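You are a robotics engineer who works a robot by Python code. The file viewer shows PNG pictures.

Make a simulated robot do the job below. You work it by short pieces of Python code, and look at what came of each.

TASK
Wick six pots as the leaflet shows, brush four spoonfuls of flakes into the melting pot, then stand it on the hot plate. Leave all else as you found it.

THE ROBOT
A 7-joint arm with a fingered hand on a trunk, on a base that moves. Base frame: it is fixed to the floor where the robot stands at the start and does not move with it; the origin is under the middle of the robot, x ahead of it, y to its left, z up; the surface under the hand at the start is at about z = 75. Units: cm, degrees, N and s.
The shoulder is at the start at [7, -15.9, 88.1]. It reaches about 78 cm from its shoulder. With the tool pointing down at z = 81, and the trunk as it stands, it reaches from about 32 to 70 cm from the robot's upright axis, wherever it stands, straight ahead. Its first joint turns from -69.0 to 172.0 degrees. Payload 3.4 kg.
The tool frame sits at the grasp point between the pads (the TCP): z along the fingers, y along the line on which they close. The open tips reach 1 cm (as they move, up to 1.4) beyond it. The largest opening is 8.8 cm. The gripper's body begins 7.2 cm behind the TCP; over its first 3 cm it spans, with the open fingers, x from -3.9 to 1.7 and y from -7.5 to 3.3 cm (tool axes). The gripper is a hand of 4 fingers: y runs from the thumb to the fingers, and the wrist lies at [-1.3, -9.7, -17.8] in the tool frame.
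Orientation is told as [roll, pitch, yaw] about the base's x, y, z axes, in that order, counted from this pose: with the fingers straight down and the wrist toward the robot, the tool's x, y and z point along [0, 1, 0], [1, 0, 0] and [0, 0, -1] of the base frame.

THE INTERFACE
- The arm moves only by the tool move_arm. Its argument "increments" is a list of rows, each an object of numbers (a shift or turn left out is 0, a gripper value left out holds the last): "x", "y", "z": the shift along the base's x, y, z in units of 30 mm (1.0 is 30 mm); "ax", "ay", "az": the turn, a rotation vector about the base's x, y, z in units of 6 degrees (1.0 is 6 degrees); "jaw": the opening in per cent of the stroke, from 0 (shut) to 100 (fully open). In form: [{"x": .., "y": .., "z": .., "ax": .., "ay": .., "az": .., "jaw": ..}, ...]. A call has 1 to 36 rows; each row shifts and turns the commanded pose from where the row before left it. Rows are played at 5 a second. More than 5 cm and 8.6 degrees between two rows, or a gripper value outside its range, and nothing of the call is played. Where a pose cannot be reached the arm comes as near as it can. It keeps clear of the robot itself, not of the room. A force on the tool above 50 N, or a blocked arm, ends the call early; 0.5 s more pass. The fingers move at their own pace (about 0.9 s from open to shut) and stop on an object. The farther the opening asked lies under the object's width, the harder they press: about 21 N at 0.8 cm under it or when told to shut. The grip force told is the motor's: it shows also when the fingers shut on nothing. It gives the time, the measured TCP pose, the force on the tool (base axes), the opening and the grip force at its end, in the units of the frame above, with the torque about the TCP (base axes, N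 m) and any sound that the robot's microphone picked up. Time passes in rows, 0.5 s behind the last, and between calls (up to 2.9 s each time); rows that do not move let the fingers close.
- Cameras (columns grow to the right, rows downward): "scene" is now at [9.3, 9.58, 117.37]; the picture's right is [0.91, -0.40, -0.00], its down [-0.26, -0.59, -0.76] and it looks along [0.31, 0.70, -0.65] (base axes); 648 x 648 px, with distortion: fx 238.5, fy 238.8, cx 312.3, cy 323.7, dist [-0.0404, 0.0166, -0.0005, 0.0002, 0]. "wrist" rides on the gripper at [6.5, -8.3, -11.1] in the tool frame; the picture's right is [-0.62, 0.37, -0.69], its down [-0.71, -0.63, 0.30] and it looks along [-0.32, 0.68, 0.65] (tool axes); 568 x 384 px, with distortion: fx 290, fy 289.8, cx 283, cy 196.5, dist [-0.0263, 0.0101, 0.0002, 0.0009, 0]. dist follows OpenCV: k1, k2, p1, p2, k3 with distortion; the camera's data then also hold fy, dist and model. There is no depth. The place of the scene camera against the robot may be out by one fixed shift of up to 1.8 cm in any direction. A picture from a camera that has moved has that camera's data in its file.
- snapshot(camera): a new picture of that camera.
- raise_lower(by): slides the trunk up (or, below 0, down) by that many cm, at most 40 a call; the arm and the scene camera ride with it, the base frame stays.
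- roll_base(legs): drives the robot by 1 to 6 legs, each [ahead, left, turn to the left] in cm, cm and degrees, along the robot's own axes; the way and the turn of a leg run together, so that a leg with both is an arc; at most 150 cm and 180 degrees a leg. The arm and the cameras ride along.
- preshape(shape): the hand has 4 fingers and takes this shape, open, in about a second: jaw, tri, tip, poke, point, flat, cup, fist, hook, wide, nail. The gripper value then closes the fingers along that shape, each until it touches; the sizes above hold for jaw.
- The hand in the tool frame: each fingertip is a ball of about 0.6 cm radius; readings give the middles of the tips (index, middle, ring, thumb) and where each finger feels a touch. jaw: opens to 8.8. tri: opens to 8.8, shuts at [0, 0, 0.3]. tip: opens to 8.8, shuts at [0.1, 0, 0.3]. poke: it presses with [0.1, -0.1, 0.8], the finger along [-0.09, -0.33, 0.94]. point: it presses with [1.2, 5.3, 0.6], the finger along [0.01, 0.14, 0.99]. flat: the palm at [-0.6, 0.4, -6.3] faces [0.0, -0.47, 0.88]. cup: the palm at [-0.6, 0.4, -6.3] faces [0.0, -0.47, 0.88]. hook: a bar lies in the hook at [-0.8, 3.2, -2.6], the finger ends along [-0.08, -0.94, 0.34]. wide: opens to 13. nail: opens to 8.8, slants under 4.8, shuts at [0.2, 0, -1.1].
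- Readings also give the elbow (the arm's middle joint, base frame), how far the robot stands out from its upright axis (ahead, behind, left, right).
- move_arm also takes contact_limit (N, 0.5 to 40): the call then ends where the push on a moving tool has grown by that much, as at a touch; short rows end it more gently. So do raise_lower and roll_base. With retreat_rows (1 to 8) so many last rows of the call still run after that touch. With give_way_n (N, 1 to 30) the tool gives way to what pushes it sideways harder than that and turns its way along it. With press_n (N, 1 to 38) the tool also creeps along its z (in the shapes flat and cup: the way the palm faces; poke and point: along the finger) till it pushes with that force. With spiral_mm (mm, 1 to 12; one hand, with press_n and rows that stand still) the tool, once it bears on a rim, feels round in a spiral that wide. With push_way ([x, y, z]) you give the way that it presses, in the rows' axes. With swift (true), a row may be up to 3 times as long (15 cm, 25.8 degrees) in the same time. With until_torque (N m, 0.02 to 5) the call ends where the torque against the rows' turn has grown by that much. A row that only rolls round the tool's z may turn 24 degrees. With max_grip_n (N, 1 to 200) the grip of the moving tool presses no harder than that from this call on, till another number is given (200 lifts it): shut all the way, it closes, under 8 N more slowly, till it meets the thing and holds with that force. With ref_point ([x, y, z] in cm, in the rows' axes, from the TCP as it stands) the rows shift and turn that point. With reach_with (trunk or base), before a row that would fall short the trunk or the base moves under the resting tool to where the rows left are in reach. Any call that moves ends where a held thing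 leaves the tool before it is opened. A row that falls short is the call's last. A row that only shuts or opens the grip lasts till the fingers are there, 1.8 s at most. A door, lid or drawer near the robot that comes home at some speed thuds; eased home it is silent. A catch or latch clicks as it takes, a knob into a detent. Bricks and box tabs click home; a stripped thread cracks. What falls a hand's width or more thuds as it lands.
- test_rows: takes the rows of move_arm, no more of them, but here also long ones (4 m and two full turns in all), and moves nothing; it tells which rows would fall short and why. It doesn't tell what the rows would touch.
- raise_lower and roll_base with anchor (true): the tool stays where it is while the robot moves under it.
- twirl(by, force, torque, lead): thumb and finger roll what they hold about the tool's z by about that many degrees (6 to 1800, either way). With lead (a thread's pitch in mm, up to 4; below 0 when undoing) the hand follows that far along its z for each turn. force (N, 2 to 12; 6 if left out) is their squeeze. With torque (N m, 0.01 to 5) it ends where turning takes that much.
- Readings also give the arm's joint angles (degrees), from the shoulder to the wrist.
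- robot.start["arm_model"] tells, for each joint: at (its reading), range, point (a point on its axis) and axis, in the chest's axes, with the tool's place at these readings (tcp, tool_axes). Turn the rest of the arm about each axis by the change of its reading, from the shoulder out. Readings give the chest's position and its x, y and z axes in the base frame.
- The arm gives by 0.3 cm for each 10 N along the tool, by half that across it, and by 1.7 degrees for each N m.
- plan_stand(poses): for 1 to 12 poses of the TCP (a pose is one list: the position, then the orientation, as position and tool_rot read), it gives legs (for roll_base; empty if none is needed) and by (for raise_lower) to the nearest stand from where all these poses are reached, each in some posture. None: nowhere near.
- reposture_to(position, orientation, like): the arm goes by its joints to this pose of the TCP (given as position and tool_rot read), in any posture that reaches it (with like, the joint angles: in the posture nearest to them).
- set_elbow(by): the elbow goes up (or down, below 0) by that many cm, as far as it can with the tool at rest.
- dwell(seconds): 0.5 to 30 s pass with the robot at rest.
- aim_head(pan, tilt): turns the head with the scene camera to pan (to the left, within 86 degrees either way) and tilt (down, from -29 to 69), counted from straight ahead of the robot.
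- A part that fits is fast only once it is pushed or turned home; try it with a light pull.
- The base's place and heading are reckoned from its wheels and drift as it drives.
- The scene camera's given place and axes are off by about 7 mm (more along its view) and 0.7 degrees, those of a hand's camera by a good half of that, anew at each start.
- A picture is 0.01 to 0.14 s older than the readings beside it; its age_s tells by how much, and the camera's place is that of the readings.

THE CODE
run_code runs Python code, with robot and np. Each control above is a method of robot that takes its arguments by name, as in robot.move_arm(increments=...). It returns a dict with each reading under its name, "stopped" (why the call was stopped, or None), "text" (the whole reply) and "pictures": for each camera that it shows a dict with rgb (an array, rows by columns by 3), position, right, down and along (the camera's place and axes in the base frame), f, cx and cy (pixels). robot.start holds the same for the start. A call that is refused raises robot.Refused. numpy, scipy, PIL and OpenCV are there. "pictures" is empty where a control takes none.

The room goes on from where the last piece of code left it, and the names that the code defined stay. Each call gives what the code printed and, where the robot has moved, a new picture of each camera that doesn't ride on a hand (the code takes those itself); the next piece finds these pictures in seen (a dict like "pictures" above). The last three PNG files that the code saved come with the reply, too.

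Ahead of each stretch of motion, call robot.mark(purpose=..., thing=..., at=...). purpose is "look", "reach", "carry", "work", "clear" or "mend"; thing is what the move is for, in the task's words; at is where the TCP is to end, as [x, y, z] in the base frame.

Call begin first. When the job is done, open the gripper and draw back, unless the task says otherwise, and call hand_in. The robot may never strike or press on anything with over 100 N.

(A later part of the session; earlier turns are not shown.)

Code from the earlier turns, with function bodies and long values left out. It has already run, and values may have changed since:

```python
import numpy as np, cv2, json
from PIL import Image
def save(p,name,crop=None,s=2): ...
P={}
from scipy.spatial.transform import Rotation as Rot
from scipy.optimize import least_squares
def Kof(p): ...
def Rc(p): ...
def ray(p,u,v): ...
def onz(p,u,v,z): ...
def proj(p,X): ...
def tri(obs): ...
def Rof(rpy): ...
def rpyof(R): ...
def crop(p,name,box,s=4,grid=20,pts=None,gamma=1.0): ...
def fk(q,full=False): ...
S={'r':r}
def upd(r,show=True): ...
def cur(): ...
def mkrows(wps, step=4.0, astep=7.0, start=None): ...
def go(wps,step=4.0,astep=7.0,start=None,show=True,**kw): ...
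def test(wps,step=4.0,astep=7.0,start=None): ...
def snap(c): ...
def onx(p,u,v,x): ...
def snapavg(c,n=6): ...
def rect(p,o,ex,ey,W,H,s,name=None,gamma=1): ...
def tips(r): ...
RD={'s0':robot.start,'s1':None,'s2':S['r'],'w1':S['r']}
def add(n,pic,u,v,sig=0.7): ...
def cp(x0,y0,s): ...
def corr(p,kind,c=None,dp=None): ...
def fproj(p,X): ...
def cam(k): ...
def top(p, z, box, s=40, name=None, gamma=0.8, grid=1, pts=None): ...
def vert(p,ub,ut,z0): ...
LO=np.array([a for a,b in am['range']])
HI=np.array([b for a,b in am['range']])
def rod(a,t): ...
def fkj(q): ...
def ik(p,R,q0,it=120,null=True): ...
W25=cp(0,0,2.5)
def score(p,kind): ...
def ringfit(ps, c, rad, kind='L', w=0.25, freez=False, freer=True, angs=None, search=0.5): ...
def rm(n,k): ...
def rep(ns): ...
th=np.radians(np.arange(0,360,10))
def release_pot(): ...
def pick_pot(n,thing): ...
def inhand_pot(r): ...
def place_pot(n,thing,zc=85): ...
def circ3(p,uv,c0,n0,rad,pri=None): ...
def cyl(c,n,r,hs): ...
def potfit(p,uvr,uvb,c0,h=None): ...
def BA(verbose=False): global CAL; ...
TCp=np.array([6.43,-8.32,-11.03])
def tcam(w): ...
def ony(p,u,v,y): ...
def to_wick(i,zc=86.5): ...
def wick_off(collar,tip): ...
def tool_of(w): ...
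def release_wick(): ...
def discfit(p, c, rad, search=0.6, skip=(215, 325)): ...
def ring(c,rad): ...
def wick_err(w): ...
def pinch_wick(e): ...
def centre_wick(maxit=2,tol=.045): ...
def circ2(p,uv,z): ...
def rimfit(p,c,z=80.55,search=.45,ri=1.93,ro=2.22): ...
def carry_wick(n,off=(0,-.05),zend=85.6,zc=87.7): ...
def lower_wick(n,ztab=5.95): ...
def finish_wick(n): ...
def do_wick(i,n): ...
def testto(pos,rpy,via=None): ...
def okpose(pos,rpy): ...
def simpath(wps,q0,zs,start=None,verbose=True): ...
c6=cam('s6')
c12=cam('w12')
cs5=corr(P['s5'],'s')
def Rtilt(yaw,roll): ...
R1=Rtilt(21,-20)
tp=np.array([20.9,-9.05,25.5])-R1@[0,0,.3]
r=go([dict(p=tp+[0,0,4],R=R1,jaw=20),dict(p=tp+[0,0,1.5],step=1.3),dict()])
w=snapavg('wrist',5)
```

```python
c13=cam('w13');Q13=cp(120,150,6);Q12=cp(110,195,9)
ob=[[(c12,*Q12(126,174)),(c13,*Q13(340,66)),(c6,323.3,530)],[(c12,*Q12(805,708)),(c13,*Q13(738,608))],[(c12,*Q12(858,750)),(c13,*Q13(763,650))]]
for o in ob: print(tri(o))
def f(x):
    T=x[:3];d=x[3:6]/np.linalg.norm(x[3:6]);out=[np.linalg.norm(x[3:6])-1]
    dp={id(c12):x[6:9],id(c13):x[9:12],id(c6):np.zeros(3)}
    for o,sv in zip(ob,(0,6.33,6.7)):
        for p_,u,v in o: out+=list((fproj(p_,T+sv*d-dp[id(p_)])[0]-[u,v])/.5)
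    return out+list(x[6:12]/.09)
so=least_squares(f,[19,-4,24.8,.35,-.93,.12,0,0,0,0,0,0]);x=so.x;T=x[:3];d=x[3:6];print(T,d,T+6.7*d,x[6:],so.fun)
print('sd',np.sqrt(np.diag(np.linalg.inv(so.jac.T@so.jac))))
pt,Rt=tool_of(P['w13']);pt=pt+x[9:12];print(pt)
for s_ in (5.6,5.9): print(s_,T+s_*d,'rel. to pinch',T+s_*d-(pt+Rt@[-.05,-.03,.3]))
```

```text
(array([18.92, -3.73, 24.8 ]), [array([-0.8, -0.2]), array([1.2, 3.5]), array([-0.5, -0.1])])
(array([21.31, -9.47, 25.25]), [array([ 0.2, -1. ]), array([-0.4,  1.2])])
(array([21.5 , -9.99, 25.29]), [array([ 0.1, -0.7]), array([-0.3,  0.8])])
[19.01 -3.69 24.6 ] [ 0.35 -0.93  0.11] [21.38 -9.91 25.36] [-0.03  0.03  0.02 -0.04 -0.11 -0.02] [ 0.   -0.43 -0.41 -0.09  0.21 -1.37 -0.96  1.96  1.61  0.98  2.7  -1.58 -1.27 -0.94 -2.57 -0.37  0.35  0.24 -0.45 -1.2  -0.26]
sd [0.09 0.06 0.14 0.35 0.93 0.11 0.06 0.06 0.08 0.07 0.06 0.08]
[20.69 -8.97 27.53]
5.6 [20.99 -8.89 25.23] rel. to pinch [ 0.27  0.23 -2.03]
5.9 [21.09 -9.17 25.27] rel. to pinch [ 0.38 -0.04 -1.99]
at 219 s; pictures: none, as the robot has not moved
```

```python
dW=d/np.linalg.norm(d);TAB=T+6.75*dW
yv=dW;zv=np.array([0,0,-1.]);zv-=yv*(zv@yv);zv/=np.linalg.norm(zv);RT=np.stack([np.cross(yv,zv),yv,zv],1);print(rpyof(RT),TAB)
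tp=TAB-.85*zv-RT@[-.05,-.03,.28];print(tp)
p,R=cur()
wps=[dict(p=p+[0,0,2.5]),dict(p=tp+[0,0,4],R=RT,jaw=20),dict(p=tp+[0,0,1.5]),dict(p=tp)]
test(wps)
```

```text
[  0.    -6.45 -69.21] [21.39 -9.96 25.36]
[21.4  -9.85 26.49]
17 would fall short: row 6, 7, 8, 9, 10, 11, 12, 13, 14, 15, 16, 17 (row 6: joint 1, 2 at its end (1 is at the shoulder); short by 0.1 cm and 3.0 degrees; another posture of the arm reaches the last pose; with reach_with the robot looks for a place from which the rows are in reach)
fingertips at the last pose, as now bent (base frame): [[22.0, -11.1, 26.3], [20.6, -9.3, 30.4], [19.2, -9.6, 31.1], [21.0, -8.3, 26.1]]
at 219 s; pictures: scene
```

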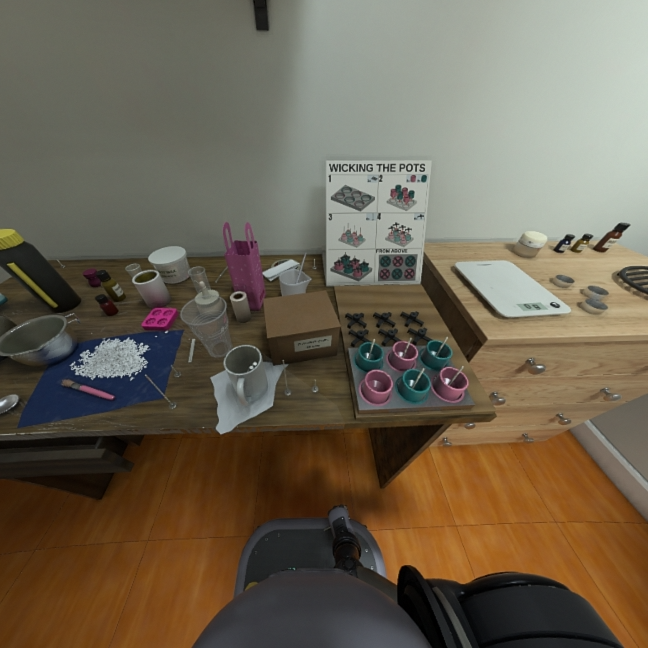

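```python
zs=S['r']['chest position'][2];print(zs)
hov=tp+[0,0,9]
def ik_elb(p,R,q0,elb,it=150):
    q=np.array(q0,float)
    for k in range(it):
        pp,RR,pts,J=fkj(q);e=np.concatenate([p-pp,Rot.from_matrix(R@RR.T).as_rotvec()*20]);Ji=J.T@np.linalg.inv(J@J.T+1e-4*np.eye(6));dq=Ji@e
        if k<it-10:
            g=np.array([-(np.linalg.norm(fkj(q+np.eye(7)[i]*.5)[2][3]-elb)-np.linalg.norm(pts[3]-elb))/.5 if i<4 else 0 for i in range(7)]);dq+=(np.eye(7)-Ji@J)@g*15
        dq*=min(1,10/np.abs(dq).max());q=np.clip(q+dq,LO,HI)
    pp,RR,pts,J=fkj(q);return q,np.linalg.norm(p-pp),pts
for elb in ([15,-30,66],[22,-24,66]):
    for pos in (hov,tp):
        q,e,pts=ik_elb(pos-[0,0,zs],RT,[20,35,100,90,0,40,-40],np.array(elb)-[0,0,zs],80);print(elb,np.round(q),round(e,2),np.round(pts[3]+[0,0,zs]),np.round(pts[5]+[0,0,zs]))
qb,e,pts=ik_elb(hov-[0,0,zs],RT,[20,35,100,90,0,40,-40],np.array([19,-27,68])-[0,0,zs],80)
qa,e,m,pts=ik(np.array([21,-10,35])-[0,0,zs],Rof([0,0,20]),S['r']['joint angles'],16)
print(qa,qb)
for a in np.linspace(0,1,11):
    pp,RR,pts,J=fkj(qa+(qb-qa)*a);print(np.round(pp+[0,0,zs]),np.round(rpyof(RR)),'elb',np.round(pts[3]+[0,0,zs]),'wr',np.round(pts[5]+[0,0,zs]),'cam',np.round(pp+RR@TCp+[0,0,zs]))
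```

```text
86.12
[15, -30, 66] [ 21.  29.  83. 106.   4. 115. -21.] 0.57 [ 16. -27.  62.] [16.  1. 52.]
[15, -30, 66] [ 19.  21.  80.  82.   3. 101. -18.] 0.0 [ 15. -23.  60.] [16.  1. 43.]
[22, -24, 66] [ 40.  24.  62. 106.  25. 112.  -3.] 0.0 [ 23. -25.  65.] [16.  1. 52.]
[22, -24, 66] [35. 15. 57. 82. 24. 97. -3.] 0.0 [ 21. -21.  63.] [16.  1. 43.]
[ 156.62  127.18  -52.32  119.37  -30.13   42.24 -111.4 ] [ 33.2   26.67  69.67 106.16  17.   114.7   -9.43]
[ 21. -10.  35.] [ 0.  0. 20.] elb [  1. -37.  68.] wr [ 12. -14.  53.] cam [11. -7. 46.]
[ 18. -24.  34.] [-10.   9.   3.] elb [  0. -40.  73.] wr [ 11. -22.  53.] cam [ 11. -16.  44.]
[ 16. -35.  35.] [-23.  10. -11.] elb [  2. -42.  78.] wr [ 11. -28.  54.] cam [ 12. -24.  45.]
[ 17. -44.  39.] [-32.   4. -21.] elb [  5. -44.  82.] wr [ 12. -33.  55.] cam [ 14. -30.  46.]
[ 21. -48.  42.] [-37.  -4. -26.] elb [  9. -44.  84.] wr [ 15. -35.  57.] cam [ 18. -34.  47.]
[ 25. -48.  44.] [-36. -12. -28.] elb [ 14. -43.  84.] wr [ 18. -34.  56.] cam [ 23. -33.  47.]
[ 29. -44.  43.] [-31. -18. -31.] elb [ 18. -41.  82.] wr [ 21. -30.  55.] cam [ 26. -29.  46.]
[ 31. -37.  41.] [-22. -21. -36.] elb [ 22. -38.  78.] wr [ 22. -24.  53.] cam [ 29. -23.  45.]
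[ 30. -29.  38.] [-12. -20. -45.] elb [ 23. -35.  73.] wr [ 21. -16.  51.] cam [ 29. -15.  44.]
[ 27. -19.  36.] [ -3. -14. -56.] elb [ 23. -31.  68.] wr [19. -8. 51.] cam [27. -6. 44.]
[ 21. -10.  35.] [ -0.  -6. -69.] elb [ 20. -26.  64.] wr [16.  1. 52.] cam [24.  1. 46.]
at 219 s; pictures: none, as the robot has not moved
```

```python
print('leg',onz(c6,381,488,0),tri([(c6,381,488),(c12,*W25(585,885))]))
robot.mark(purpose="mend", thing="dropped wick", at=[float(x) for x in tp])
p,R=cur()
r=go([dict(p=p+[0,0,2.5]),dict(p=[21,-13,35],R=[0,0,15]),dict(p=[20,-30,37],R=[-8,0,0])])
hov=tp+[0,-1,7]
qb,e,pts=ik_elb(hov-[0,0,zs],RT,[20,35,100,90,0,40,-40],np.array([19,-26,66])-[0,0,zs],80)
qa=np.array(r['joint angles']);print(qb)
for a in np.linspace(0,1,9):
    pp,RR,pts,J=fkj(qa+(qb-qa)*a);print(np.round(pp+[0,0,zs]),np.round(rpyof(RR)),'elb',np.round(pts[3]+[0,0,zs]),'wr',np.round(pts[5]+[0,0,zs]),'cam',np.round(pp+RR@TCp+[0,0,zs]))
```

```text
leg [ 33.11 -28.67   0.  ] (array([ 33.19, -28.47,   0.22]), [array([-0.4, -0.3]), array([-0. ,  1.3])])
stopped: None | t=221.5 position=[20.21, -29.79, 37.29] tool_rot=[-7.6, 0.1, -0.3] wrist_force=[-0.3, -0.6, 0.7] torque=[0.0, 0.0, -0.02] gripper_width=1.91 finger_force=0.1
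    joint angles: [130.6, 101.6, -29.2, 119.6, -39.8, 44.8, -72.1]
    elbow: [3.11, -42.88, 79.51]
    joints allow a turn about the tool's z of: [130.0, -50.0]
[ 32.26  27.07  68.87 102.39  15.73 110.74  -9.61]
[ 20. -30.  37.] [-8.  0. -0.] elb [  3. -43.  80.] wr [ 11. -29.  55.] cam [ 12. -22.  47.]
[ 22. -38.  39.] [-16.  -2.  -9.] elb [  7. -44.  83.] wr [ 12. -33.  56.] cam [ 15. -27.  48.]
[ 25. -42.  41.] [-21.  -7. -16.] elb [ 11. -44.  84.] wr [ 15. -34.  57.] cam [ 19. -30.  48.]
[ 29. -43.  42.] [-22. -13. -20.] elb [ 15. -43.  84.] wr [ 18. -33.  56.] cam [ 23. -30.  48.]
[ 32. -40.  41.] [-18. -18. -26.] elb [ 19. -41.  82.] wr [ 21. -29.  54.] cam [ 27. -27.  46.]
[ 33. -34.  39.] [-12. -20. -33.] elb [ 22. -38.  78.] wr [ 22. -24.  52.] cam [ 28. -21.  45.]
[ 31. -27.  36.] [ -4. -18. -44.] elb [ 23. -34.  73.] wr [ 21. -16.  50.] cam [ 28. -14.  44.]
[ 27. -19.  34.] [  0. -13. -56.] elb [ 23. -31.  68.] wr [19. -8. 49.] cam [27. -6. 43.]
[ 21. -11.  33.] [  0.  -6. -69.] elb [ 20. -26.  64.] wr [16. -0. 50.] cam [24.  0. 44.]
at 222 s; pictures: scene
```

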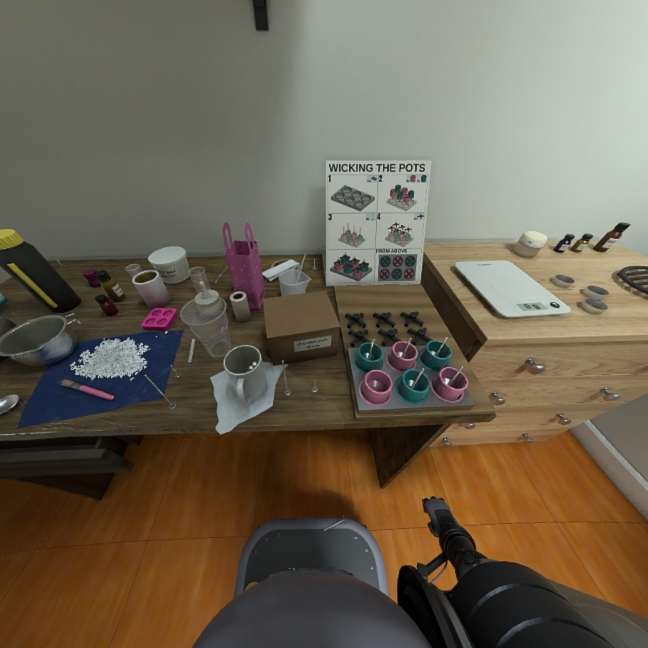

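```python
for pos,rpy,elb in (([19,-33,39],[-5,0,-15],[13,-43,80]),([18,-30,38],[0,0,-30],[14,-42,78]),([17,-28,37],[0,0,-35],[14,-41,75])):
    qb,e,pts=ik_elb(np.array(pos)-[0,0,zs],Rof(rpy),[60,70,45,120,0,60,-40],np.array(elb)-[0,0,zs],80);print(pos,qb,e)
    for a in np.linspace(0,1,7):
        pp,RR,pts,J=fkj(qa+(qb-qa)*a);print('  ',np.round(pp+[0,0,zs]),np.round(rpyof(RR)),'elb',np.round(pts[3]+[0,0,zs]),'wr',np.round(pts[5]+[0,0,zs]),'cam',np.round(pp+RR@TCp+[0,0,zs]))
```

```text
[19, -33, 39] [ 74.32  86.7   19.52 121.96 -36.71  55.88 -46.89] 1.0048591735576161e-14
   [ 20. -30.  37.] [-8.  0. -0.] elb [  3. -43.  80.] wr [ 11. -29.  55.] cam [ 12. -22.  47.]
   [ 20. -32.  38.] [-9.  0. -4.] elb [  4. -43.  81.] wr [ 10. -30.  56.] cam [ 12. -23.  48.]
   [ 19. -33.  39.] [-9.  0. -7.] elb [  4. -44.  82.] wr [ 10. -31.  56.] cam [ 12. -24.  48.]
   [ 19. -34.  39.] [-9.  0. -9.] elb [  5. -44.  83.] wr [ 10. -31.  57.] cam [ 12. -25.  49.]
   [ 19. -34.  39.] [ -9.  -0. -11.] elb [  6. -44.  83.] wr [ 10. -31.  57.] cam [ 12. -25.  49.]
   [ 19. -34.  39.] [ -7.  -0. -13.] elb [  8. -44.  83.] wr [ 10. -31.  57.] cam [ 13. -25.  49.]
   [ 19. -33.  39.] [ -5.  -0. -15.] elb [  9. -44.  83.] wr [ 10. -30.  57.] cam [ 13. -24.  49.]
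[18, -30, 38] [ 64.86  72.85  22.49 123.42 -27.76  71.57 -27.51] 3.8428474007872526e-14
   [ 20. -30.  37.] [-8.  0. -0.] elb [  3. -43.  80.] wr [ 11. -29.  55.] cam [ 12. -22.  47.]
   [ 19. -33.  38.] [-10.   1.  -7.] elb [  5. -44.  82.] wr [ 10. -30.  56.] cam [ 12. -24.  48.]
   [ 19. -35.  39.] [-11.  -0. -12.] elb [  6. -44.  83.] wr [ 10. -31.  57.] cam [ 13. -25.  49.]
   [ 19. -36.  39.] [-10.  -1. -16.] elb [  8. -44.  83.] wr [ 10. -31.  57.] cam [ 13. -25.  49.]
   [ 19. -35.  39.] [ -8.  -1. -21.] elb [ 11. -44.  83.] wr [ 10. -30.  57.] cam [ 14. -25.  49.]
   [ 19. -33.  39.] [ -4.  -1. -25.] elb [ 13. -43.  82.] wr [ 10. -29.  56.] cam [ 14. -23.  49.]
   [ 18. -30.  38.] [ -0.   0. -30.] elb [ 14. -42.  80.] wr [  9. -26.  56.] cam [ 14. -20.  49.]
[17, -28, 37] [ 50.76  69.57  35.89 123.05 -23.88  77.72 -26.31] 2.0097183471152322e-14
   [ 20. -30.  37.] [-8.  0. -0.] elb [  3. -43.  80.] wr [ 11. -29.  55.] cam [ 12. -22.  47.]
   [ 19. -34.  38.] [-11.   0.  -8.] elb [  5. -44.  82.] wr [ 10. -31.  56.] cam [ 12. -24.  48.]
   [ 19. -36.  39.] [-12.  -1. -13.] elb [  7. -44.  83.] wr [ 10. -31.  57.] cam [ 13. -26.  49.]
   [ 19. -36.  40.] [-12.  -2. -18.] elb [  9. -44.  83.] wr [ 10. -31.  57.] cam [ 14. -26.  49.]
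   [ 19. -35.  39.] [ -9.  -3. -23.] elb [ 12. -43.  82.] wr [ 10. -29.  56.] cam [ 14. -24.  49.]
   [ 19. -32.  38.] [ -5.  -2. -28.] elb [ 13. -43.  80.] wr [ 10. -27.  56.] cam [ 14. -21.  48.]
   [ 17. -28.  37.] [ -0.   0. -35.] elb [ 14. -42.  77.] wr [  8. -23.  55.] cam [ 14. -18.  48.]
at 222 s; pictures: none, as the robot has not moved
```

```python
try:
    r=upd(robot.reposture_to(position=[19,-28,37],orientation=[0,0,-35],like=[52,68,36,123,-22,76,-26]))
    wps=[dict(p=tp+[0,-3,7],R=RT,jaw=18),dict(p=tp+[0,0,4]),dict(p=tp+[0,0,1.8])]
    test(wps+[dict(p=tp)])
except robot.Refused as ex: print(ex)
```

```text
stopped: None | t=224.2 position=[19.04, -27.99, 37.03] tool_rot=[-0.1, -0.2, -35.1] wrist_force=[0.3, 0.5, -0.5] torque=[-0.01, -0.04, 0.01] gripper_width=1.91 finger_force=0.1
    joint angles: [129.1, 117.0, -24.2, 123.3, -29.4, 60.6, -63.7]
    elbow: [-1.56, -40.12, 75.12]
9 would fall short: row 5, 6, 7, 8, 9 (row 5: joint 1, 2 at its end (1 is at the shoulder); short by 1.7 cm and 3.0 degrees; another posture of the arm reaches the last pose; with reach_with the robot looks for a place from which the rows are in reach)
fingertips at the last pose, as now bent (base frame): [[21.9, -11.2, 26.3], [20.4, -9.4, 30.4], [19.0, -9.7, 31.1], [20.8, -8.4, 26.1]]
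at 224 s; pictures: scene
```

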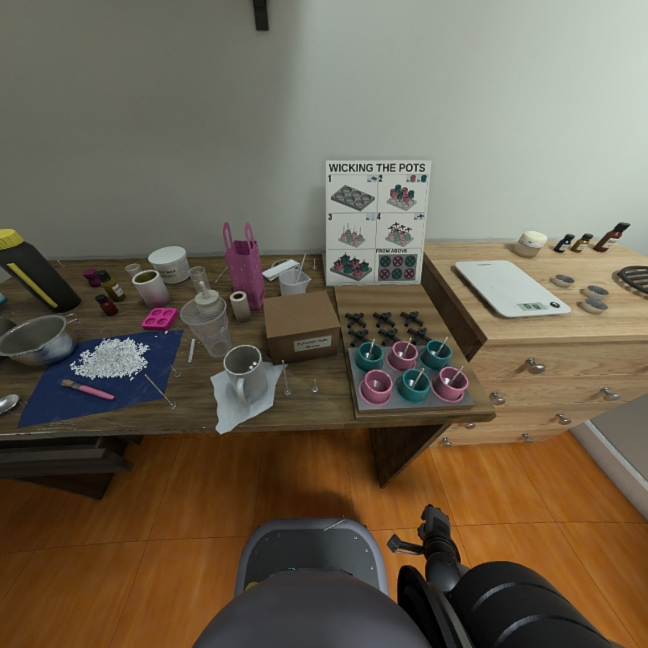

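```python
qa=np.array(S['r']['joint angles']);print(fkj(qa)[2][3]+[0,0,zs],fkj(qa)[0]+[0,0,zs])
p,R=cur()
for name,wps in dict(A=[dict(p=[24,-42,45],R=[0,0,-30]),dict(p=[27,-38,44],R=[0,0,-69]),dict(p=[25,-22,35])],
                     B=[dict(p=[25,-45,50],R=[0,0,-45]),dict(p=[27,-36,42],R=[0,0,-69]),dict(p=[25,-22,35])],
                     C=[dict(p=[26,-36,44],R=[0,0,-69]),dict(p=[26,-25,38])]).items():
    w_=wps+[dict(p=tp+[0,-1,6],R=RT),dict(p=tp)]
    print(name);test(w_,step=5,astep=8.5)
```

```text
[ -2.08 -40.26  75.45] [ 19.   -27.84  37.22]
A
18 every row is in reach
fingertips at the last pose, as now bent (base frame): [[21.9, -11.2, 26.3], [20.4, -9.4, 30.4], [19.0, -9.7, 31.1], [20.8, -8.4, 26.1]]
B
17 every row is in reach
fingertips at the last pose, as now bent (base frame): [[21.9, -11.2, 26.3], [20.4, -9.4, 30.4], [19.0, -9.6, 31.0], [20.8, -8.4, 26.0]]
C
13 would fall short: row 10, 11, 12, 13 (row 10: joint 1, 2 at its end (1 is at the shoulder); short by 0.8 cm and 0.0 degrees; another posture of the arm reaches the last pose; with reach_with the robot looks for a place from which the rows are in reach)
fingertips at the last pose, as now bent (base frame): [[21.9, -11.2, 26.3], [20.4, -9.4, 30.4], [19.0, -9.6, 31.1], [20.8, -8.4, 26.1]]
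at 224 s; pictures: scene
```

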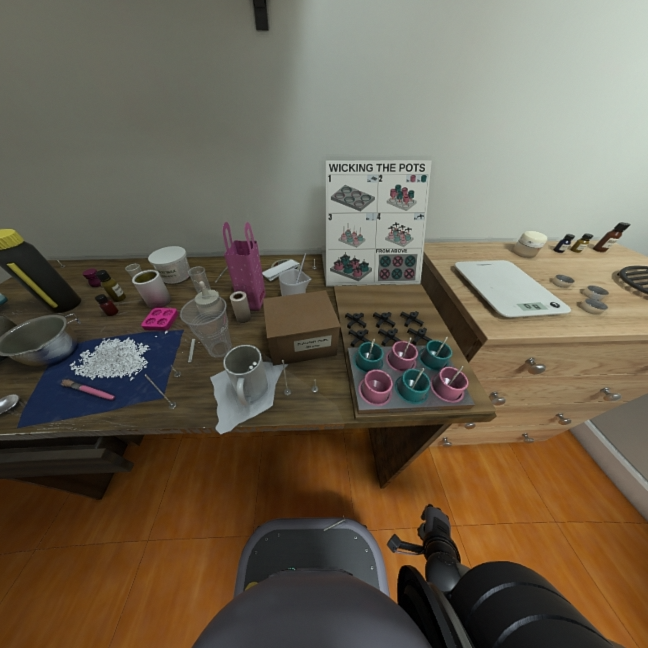

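```python
routes=dict(D=[dict(p=[23,-42,45],R=[0,0,-35]),dict(p=[25,-39,44],R=[0,0,-55]),dict(p=[24,-24,35],R=[0,0,-60])],
            E=[dict(p=[24,-43,46],R=[0,0,-35]),dict(p=[26.5,-40,44],R=[0,0,-52]),dict(p=[25.5,-24,35],R=[0,0,-58])])
good=None
for name,wps in routes.items():
    print(name);t=test(wps+[dict(p=tp+[0,-1,6],R=RT),dict(p=tp)])
    if 'every row' in t['text'] and good is None: good=wps
if good:
    r=go(good[:2])
```

```text
D
19 every row is in reach
fingertips at the last pose, as now bent (base frame): [[21.9, -11.2, 26.3], [20.4, -9.4, 30.4], [19.0, -9.6, 31.1], [20.8, -8.4, 26.1]]
E
19 every row is in reach
fingertips at the last pose, as now bent (base frame): [[21.9, -11.2, 26.3], [20.4, -9.4, 30.4], [19.0, -9.6, 31.0], [20.8, -8.4, 26.0]]
stopped: None | t=226.5 position=[24.97, -38.94, 43.89] tool_rot=[0.2, 0.3, -55.0] wrist_force=[0.1, -0.5, 0.1] torque=[-0.01, -0.01, -0.02] gripper_width=1.91 finger_force=0.0
    joint angles: [121.2, 64.5, -19.4, 125.9, 1.1, 58.8, -14.5]
    elbow: [17.81, -41.37, 89.51]
    joints allow a turn about the tool's z of: [330.0, -330.0]
at 226 s; pictures: scene
```

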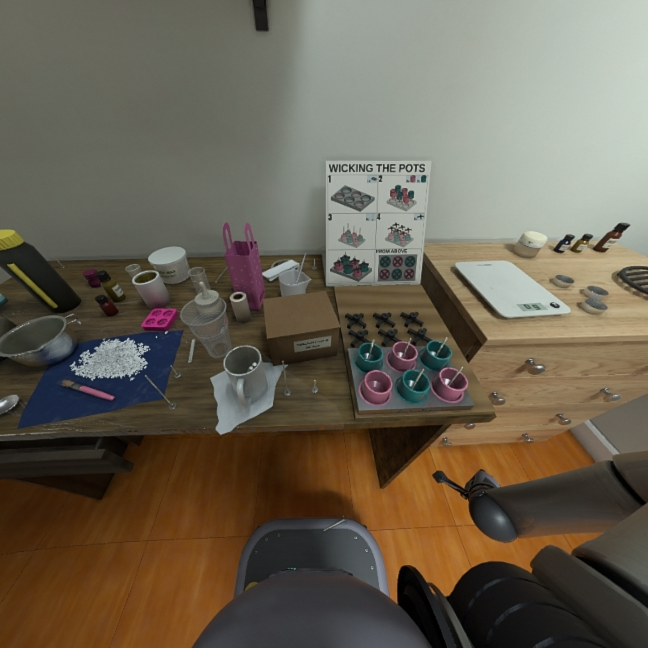

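```python
def simmin(wps,q0,zs,start=None,every=1):
    rows=mkrows(wps,step=2,astep=4,start=start);p,R=cur() if start is None else start;q=np.array(q0,float)
    for i,row in enumerate(rows):
        p=p+3*np.array([row['x'],row['y'],row['z']]);R=Rot.from_rotvec(6*np.array([row['ax'],row['ay'],row['az']]),degrees=True).as_matrix()@R
        q,e,m,pts=ik(p-[0,0,zs],R,q,6,null=False)
        if i%every==0 or i==len(rows)-1: print(np.round(p),np.round(q),'e%.1f'%e,'elb',np.round(pts[3]+[0,0,zs]),'wr',np.round(pts[5]+[0,0,zs]))
    return q
qa=S['r']['joint angles']
print('direct');simmin([good[2],dict(p=tp+[0,-1,6],R=RT),dict(p=tp)],qa,zs,every=2)
print('low and back');simmin([dict(p=[20,-36,33]),dict(p=[17,-22,32],R=[0,0,-60]),dict(p=tp+[0,-1,5],R=RT),dict(p=tp)],qa,zs,every=2);
```

```text
direct
[ 25. -37.  43.] [114.  68. -10. 126.   2.  63. -18.] e0.0 elb [ 17. -42.  88.] wr [ 18. -30.  61.]
[ 25. -34.  41.] [ 94.  68.  10. 125.   4.  70. -18.] e0.0 elb [ 18. -42.  84.] wr [ 18. -27.  59.]
[ 24. -31.  39.] [ 81.  59.  20. 123.   8.  75. -11.] e0.0 elb [ 22. -39.  81.] wr [ 18. -23.  57.]
[ 24. -27.  37.] [ 72.  51.  27. 120.  13.  80.  -6.] e0.0 elb [ 24. -37.  78.] wr [ 18. -20.  55.]
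[ 24. -24.  35.] [ 65.  43.  32. 116.  17.  83.  -3.] e0.0 elb [ 25. -34.  75.] wr [ 18. -16.  53.]
[ 23. -20.  34.] [ 60.  36.  38. 113.  23.  90.   0.] e0.0 elb [ 26. -31.  72.] wr [ 17. -12.  52.]
[ 23. -16.  34.] [ 54.  29.  43. 109.  28.  96.   3.] e0.0 elb [ 26. -28.  70.] wr [17. -7. 51.]
[ 22. -13.  33.] [ 49.  21.  47. 103.  32. 100.   5.] e0.0 elb [ 26. -24.  67.] wr [16. -3. 50.]
[ 21. -11.  31.] [ 45.  16.  49.  96.  34. 100.   5.] e0.0 elb [ 25. -22.  66.] wr [16. -0. 48.]
[ 21. -10.  28.] [42. 13. 49. 87. 33. 96.  4.] e0.0 elb [ 24. -20.  64.] wr [16.  0. 45.]
[ 21. -10.  26.] [40. 11. 49. 82. 33. 94.  3.] e0.0 elb [ 23. -19.  64.] wr [16.  1. 43.]
low and back
[ 24. -39.  42.] [114.  69. -13. 123.  -1.  60. -17.] e0.0 elb [ 17. -42.  87.] wr [ 18. -31.  60.]
[ 23. -38.  39.] [ 94.  73.   5. 119.  -4.  63. -18.] e0.0 elb [ 16. -43.  84.] wr [ 16. -31.  57.]
[ 21. -37.  36.] [ 77.  66.  15. 114.  -5.  65.  -9.] e0.0 elb [ 18. -41.  81.] wr [ 15. -30.  54.]
[ 20. -36.  33.] [ 66.  59.  20. 108.  -5.  67.  -3.] e0.0 elb [ 20. -39.  78.] wr [ 13. -29.  51.]
[ 19. -32.  33.] [ 62.  55.  24. 111.  -1.  73.  -1.] e0.0 elb [ 21. -38.  76.] wr [ 13. -25.  51.]
[ 18. -29.  32.] [ 58.  50.  28. 112.   3.  79.   0.] e0.0 elb [ 22. -36.  74.] wr [ 12. -22.  50.]
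[ 18. -25.  32.] [ 54.  45.  32. 113.   7.  85.   2.] e0.0 elb [ 22. -35.  72.] wr [ 12. -18.  50.]
[ 17. -22.  32.] [ 50.  39.  36. 112.  11.  90.   3.] e0.0 elb [ 23. -32.  70.] wr [ 11. -14.  50.]
[ 18. -19.  32.] [ 48.  34.  42. 110.  17.  94.   3.] e0.0 elb [ 23. -30.  68.] wr [ 12. -10.  49.]
[ 20. -16.  32.] [ 46.  28.  47. 106.  23.  98.   3.] e0.0 elb [ 24. -27.  67.] wr [14. -6. 49.]
[ 21. -12.  32.] [ 44.  22.  51. 100.  27. 101.   2.] e0.0 elb [ 24. -24.  66.] wr [15. -2. 48.]
[ 21. -11.  30.] [ 41.  17.  53.  92.  29. 101.   1.] e0.0 elb [ 24. -22.  64.] wr [16. -0. 46.]
[ 21. -10.  26.] [37. 13. 53. 82. 28. 95. -0.] e0.0 elb [ 22. -20.  63.] wr [16.  1. 43.]
at 226 s; pictures: none, as the robot has not moved
```

```python
wps=[dict(p=[18,-36,32]),dict(p=[15.5,-27,31.5],R=[0,0,-58])]
t=test(wps+[dict(p=[17,-19,32]),dict(p=tp+[0,-1,5],R=RT),dict(p=tp)])
if 'every row' in t['text']:
    r=go(wps,step=3)
    if r['elbow'][0]<23.5 and r['stopped'] is None:
        r=go([dict(p=[17,-19,32])],step=3)
        if r['elbow'][0]<25 and r['stopped'] is None:
            r=go([dict(p=tp+[0,-1,5],R=RT,jaw=18),dict(p=tp+[0,0,3.5]),dict(p=tp+[0,0,2]),dict()],step=3)
            w=snapavg('wrist',5);P['w14']=w;RD['w14']=r
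            crop(w,'a.png',(120,190,330,384),5,10,None,.7)
```

```text
15 every row is in reach
fingertips at the last pose, as now bent (base frame): [[21.9, -11.2, 26.4], [20.5, -9.5, 30.5], [19.1, -9.7, 31.2], [20.9, -8.4, 26.2]]
stopped: None | t=229.6 position=[15.66, -27.07, 31.65] tool_rot=[0.1, 0.0, -57.9] wrist_force=[-0.3, -0.5, 0.5] torque=[-0.01, -0.01, 0.01] gripper_width=1.91 finger_force=0.1
    joint angles: [51.4, 45.6, 29.1, 111.5, 2.9, 84.3, 4.6]
    elbow: [21.53, -35.02, 71.44]
    joints allow a turn about the tool's z of: [220.0, -230.0]
stopped: None | t=230.8 position=[16.92, -19.0, 31.96] tool_rot=[0.1, 0.0, -57.9] wrist_force=[-0.6, 0.4, -0.2] torque=[0.02, 0.01, -0.04] gripper_width=1.91 finger_force=0.1
    joint angles: [47.7, 35.0, 38.4, 112.2, 12.2, 93.6, 2.1]
    elbow: [23.1, -30.53, 68.32]
    joints allow a turn about the tool's z of: [360.0, -200.0]
stopped: None | t=232.4 position=[21.51, -9.81, 28.49] tool_rot=[-0.2, -6.5, -69.2] wrist_force=[-0.3, 0.1, 0.2] torque=[-0.03, 0.03, 0.02] gripper_width=1.68 finger_force=0.1
    joint angles: [38.9, 15.4, 54.3, 88.0, 28.3, 99.5, 0.1]
    elbow: [22.91, -21.22, 63.04]
    joints allow a turn about the tool's z of: [240.0, -200.0]
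at 232 s; pictures: scene, a.png
```

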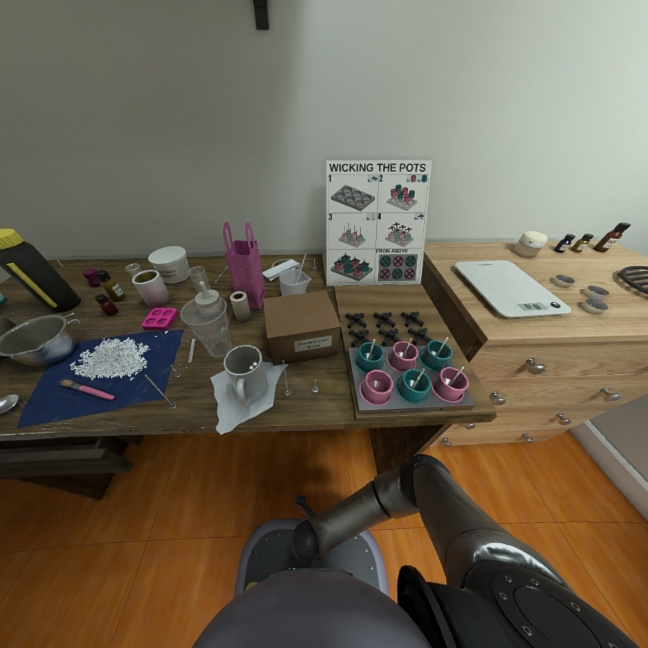

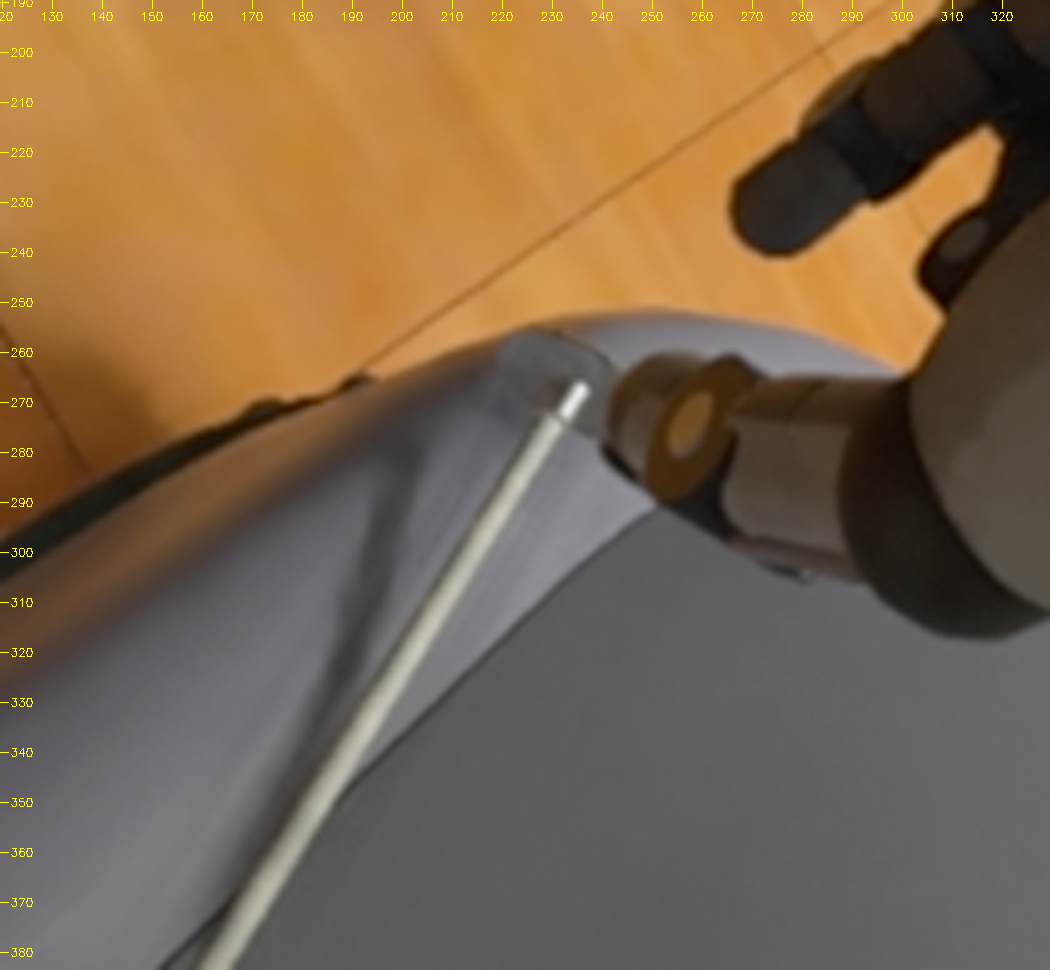

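```python
c14=cam('w14');Q14=cp(120,190,5)
crop(w,'a.png',(205,240,260,290),18,5,None,.6)
ob2=[list(o) for o in ob];ob2[1].append((c14,*Q14(553,417)))
lines=[(c14,*Q14(215,965)),(c14,*Q14(385,685)),(c14,*Q14(500,500))]
def f(x):
    T=x[:3];d=x[3:6]/np.linalg.norm(x[3:6]);out=[np.linalg.norm(x[3:6])-1]
    dp={id(c12):x[6:9],id(c13):x[9:12],id(c14):x[12:15],id(c6):np.zeros(3)}
    for o,sv in zip(ob2,(0,x[15],6.7)):
        for p_,u,v in o: out+=list((fproj(p_,T+sv*d-dp[id(p_)])[0]-[u,v])/.7)
    for p_,u,v in lines:
        a,b=fproj(p_,np.array([T+1.5*d,T+6*d])-dp[id(p_)]);n=np.array([-(b-a)[1],(b-a)[0]]);out.append((np.array([u,v])-a)@n/np.linalg.norm(n)/.5)
    return out+list(x[6:15]/.1)+[(x[15]-6.33)/.1]
so=least_squares(f,[19,-4,24.8,.35,-.93,.12]+[0]*9+[6.33]);x=so.x;T=x[:3];d=x[3:6];print(T,d,T+6.7*d,x[6:],so.fun)
pt,Rt=tool_of(P['w14']);pt=pt+x[12:15]
print('tab in tool',Rt.T@(T+6.7*d-pt),'dir',Rt.T@d,pt)
```

```text
[18.93 -3.69 24.79] [ 0.35 -0.93  0.11] [21.28 -9.92 25.55] [-0.04  0.05  0.   -0.02 -0.12  0.03  0.05  0.03 -0.04  6.19] [ 0.   -0.28 -0.34 -0.01  0.13 -0.9  -0.2   0.13  0.21 -0.15  0.77 -0.48 -0.22 -0.02  0.02  0.33 -0.45  0.21 -0.44  0.04 -0.4   0.48  0.04 -0.22 -1.24  0.33
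  0.47  0.32 -0.36 -1.44]
tab in tool [-0.19 -0.37  2.9 ] dir [-0.  1. -0.] [21.47 -9.89 28.47]
at 232 s; pictures: a.png
```

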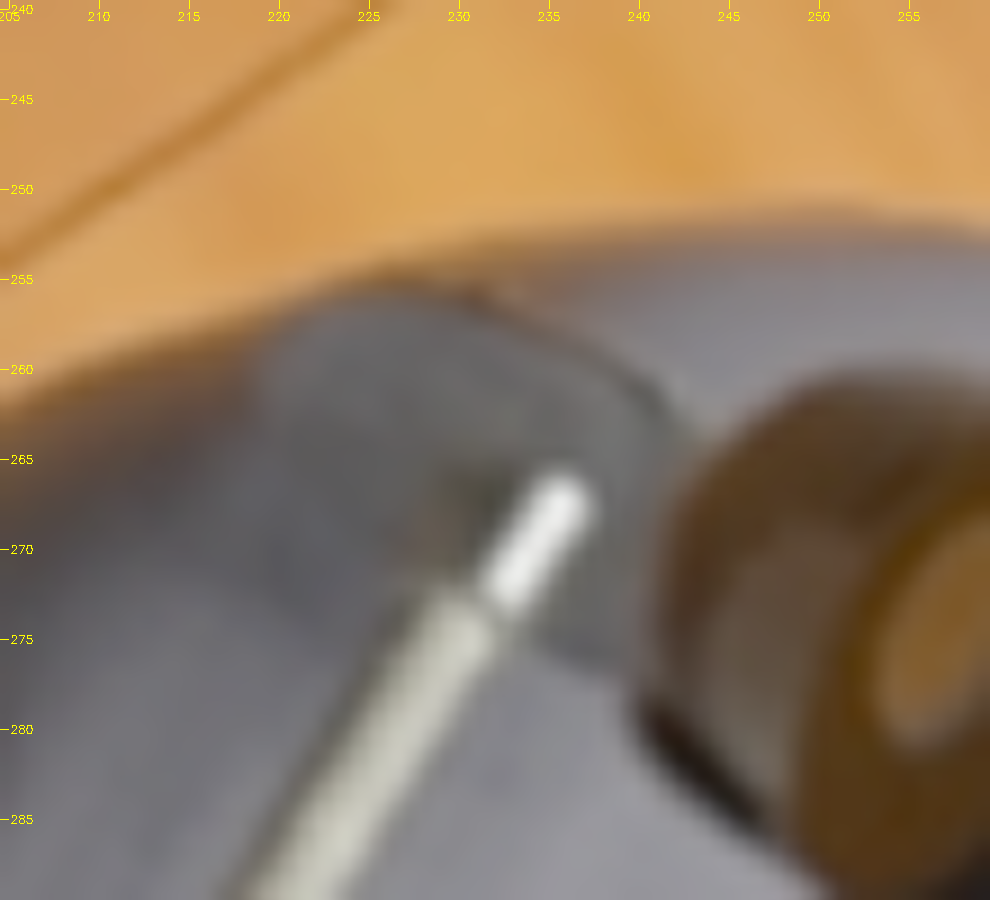

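```python
mv=Rt@np.array([-.14,-.29,1.75]);p,R=cur()
robot.mark(purpose="mend", thing="dropped wick", at=[float(v) for v in p+mv])
r=go([dict(p=p+[mv[0],mv[1],-.6]),dict(p=p+mv,step=.6),dict()]);print(r['fingertips'])
w=snapavg('wrist',5);P['w15']=w;RD['w15']=r;tc=tcam(w)
def disc_t(c,rad=1.): return np.array(c)+rad*np.stack([np.cos(th),0*th,np.sin(th)],1)
tgt=np.array([-.05,-.08,1.15])
crop(w,'a.png',(200,215,300,330),9,10,fproj(tc,np.vstack([disc_t(tgt),[tgt+[0,-k,0] for k in (0,.5,2,3,4)]])),.6);
```

```text
stopped: None | t=233.4 position=[21.23, -9.76, 26.64] tool_rot=[-0.2, -6.4, -69.2] wrist_force=[-0.4, -1.4, -0.2] torque=[-0.01, -0.01, 0.0] gripper_width=1.64 finger_force=0.1
    joint angles: [37.0, 13.6, 53.8, 82.8, 27.9, 96.6, -0.2]
    elbow: [22.25, -20.2, 63.11]
    joints allow a turn about the tool's z of: [240.0, -200.0]
[[0.1, 1.38, 0.29], [-0.74, -0.28, -3.99], [-2.07, -0.57, -4.52], [-0.09, -1.37, 0.38]]
at 233 s; pictures: scene, a.png
```

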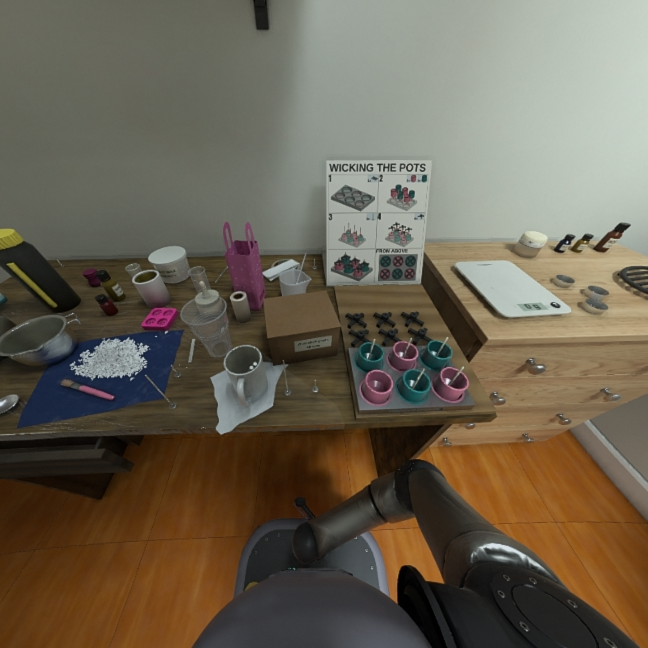

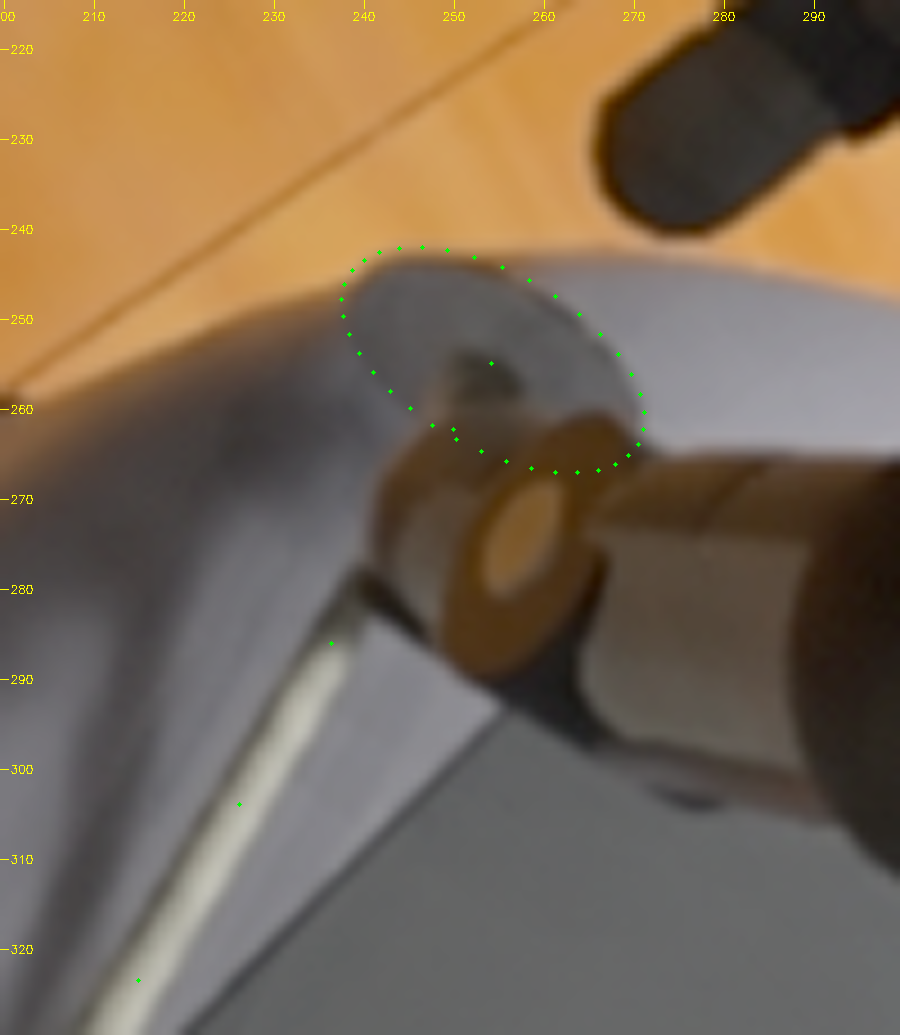

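```python
r=upd(robot.move_arm(increments=[dict(z=-.05/3,jaw=11),dict(),dict(jaw=5),dict(jaw=0)],max_grip_n=1.5));print(r['fingertips'])
w=snapavg('wrist',3);tc=tcam(w)
crop(w,'a.png',(190,215,300,350),7,10,None,.6);
```

```text
stopped: None | t=236.0 position=[21.24, -9.78, 26.65] tool_rot=[-0.1, -6.4, -69.2] wrist_force=[-0.4, -1.0, 0.5] torque=[0.02, 0.0, -0.01] gripper_width=0.0 finger_force=1.6
    mean force: [0.13, -0.12, 0.07]
    touch: [[0.08, 0.03, 0.35], -, -, [-0.03, -0.12, 0.35]]
    joint angles: [37.1, 13.6, 53.8, 82.8, 27.9, 96.5, -0.2]
    elbow: [22.25, -20.2, 63.11]
    joints allow a turn about the tool's z of: [240.0, -200.0]
[[0.09, 0.36, 0.3], [-0.69, -0.28, -4.12], [-2.17, -0.56, -4.99], [-0.05, -0.53, 0.2]]
at 236 s; pictures: scene, a.png
```

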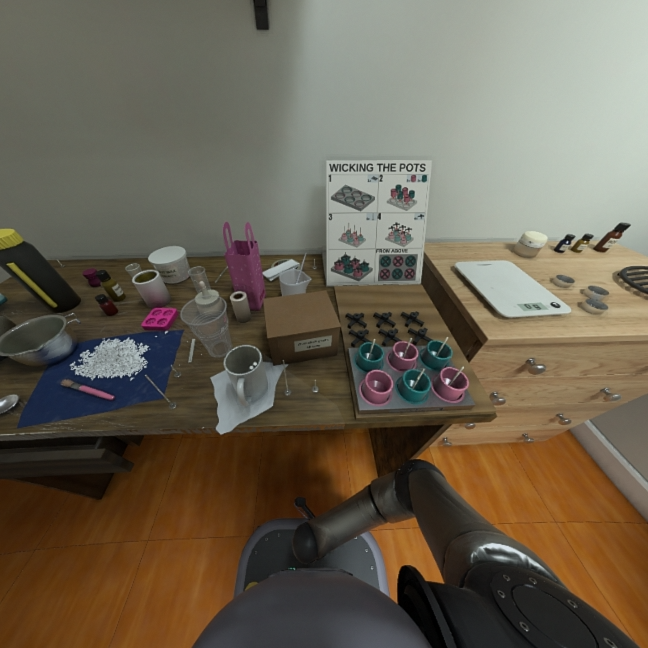

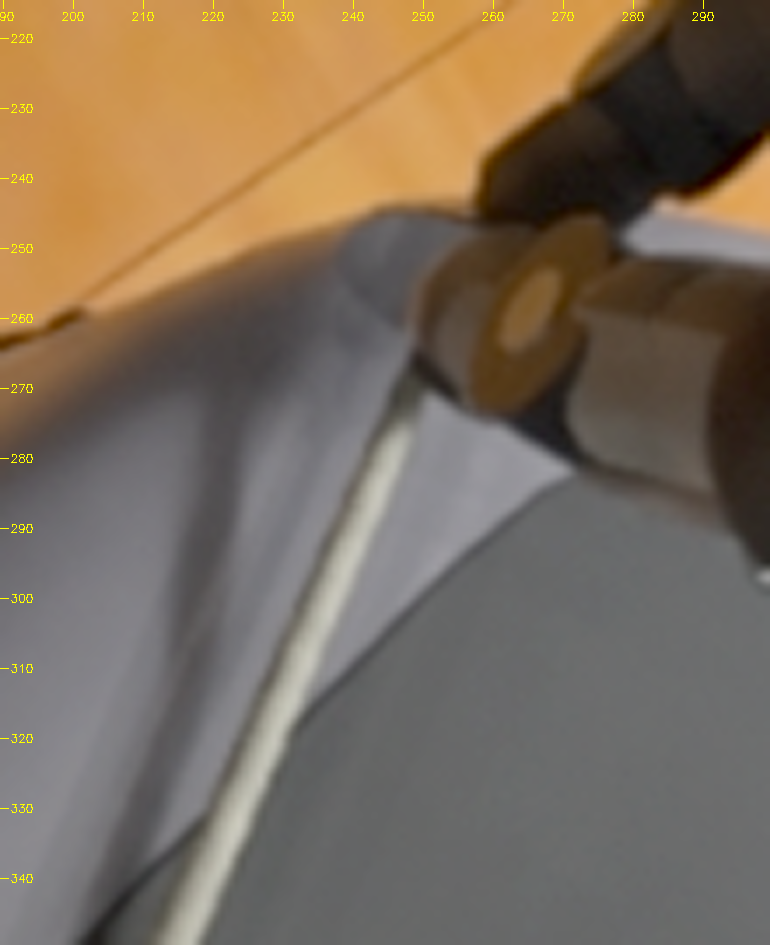

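```python
p,R=cur()
robot.mark(purpose="carry", thing="dropped wick", at=[61,-21,77.6])
a=crop(w,'a.png',(190,215,300,384),5,10,None,.6)
r=go([dict(p=p+[0,0,.6]),dict(p=p+[-.3,0,2],step=.8),dict(p=[19,-12,30.5],step=1.5)])
w=snapavg('wrist',2);b=crop(w,'a.png',(190,215,300,384),5,10,None,.6)
Image.fromarray(np.hstack([a,b])).save('a.png')
def Rpitch(yaw,pit): return Rof([0,pit,yaw])
for yaw in (-90,-105,-120):
    R1=Rpitch(yaw,55);q,e,m,pts=ik(np.array([61,-21.5,77.6])-[0,0,119],R1,[90,40,40,80,40,50,-20],100);print(yaw,R1[:,1],np.round(q),round(e,1),round(m),np.round(pts[3]+[0,0,119]),np.round(pts[5]+[0,0,119]))
back=[dict(p=[16.5,-19,32],R=[0,0,-60]),dict(p=[15.5,-27,31.5]),dict(p=[18,-36,32]),dict(p=[23,-41,40])]
test(back,step=3)
```

```text
stopped: None | t=237.7 position=[18.94, -12.04, 30.62] tool_rot=[-0.1, -6.4, -69.2] wrist_force=[-0.1, -0.9, 0.2] torque=[-0.01, -0.03, 0.03] gripper_width=0.03 finger_force=1.6
    touch: [[0.09, 0.0, 0.3], -, -, [0.08, -0.1, 0.27]]
    joint angles: [40.3, 20.3, 51.5, 97.8, 27.0, 102.9, 4.6]
    elbow: [23.12, -23.6, 64.3]
    joints allow a turn about the tool's z of: [230.0, -180.0]
-90 [ 0.   -0.57 -0.82] [  66.   17.   85.    6.  119.   71. -109.] 2.2 4 [ 32. -21. 108.] [ 58. -30.  96.]
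-105 [-0.15 -0.55 -0.82] [ 64.  24.  95.  19. 108.  64. -89.] 0.0 17 [ 31. -25. 108.] [ 57. -30.  96.]
-120 [-0.29 -0.5  -0.82] [ 64.  36.  90.  43. 104.  54. -60.] 0.0 41 [ 29. -30. 108.] [ 55. -29.  96.]
14 every row is in reach
fingertips at the last pose, as now bent (base frame): [[23.3, -41.4, 39.5], [22.3, -41.1, 44.0], [20.9, -41.5, 44.7], [22.7, -40.5, 39.6]]
at 238 s; pictures: scene, a.png
```

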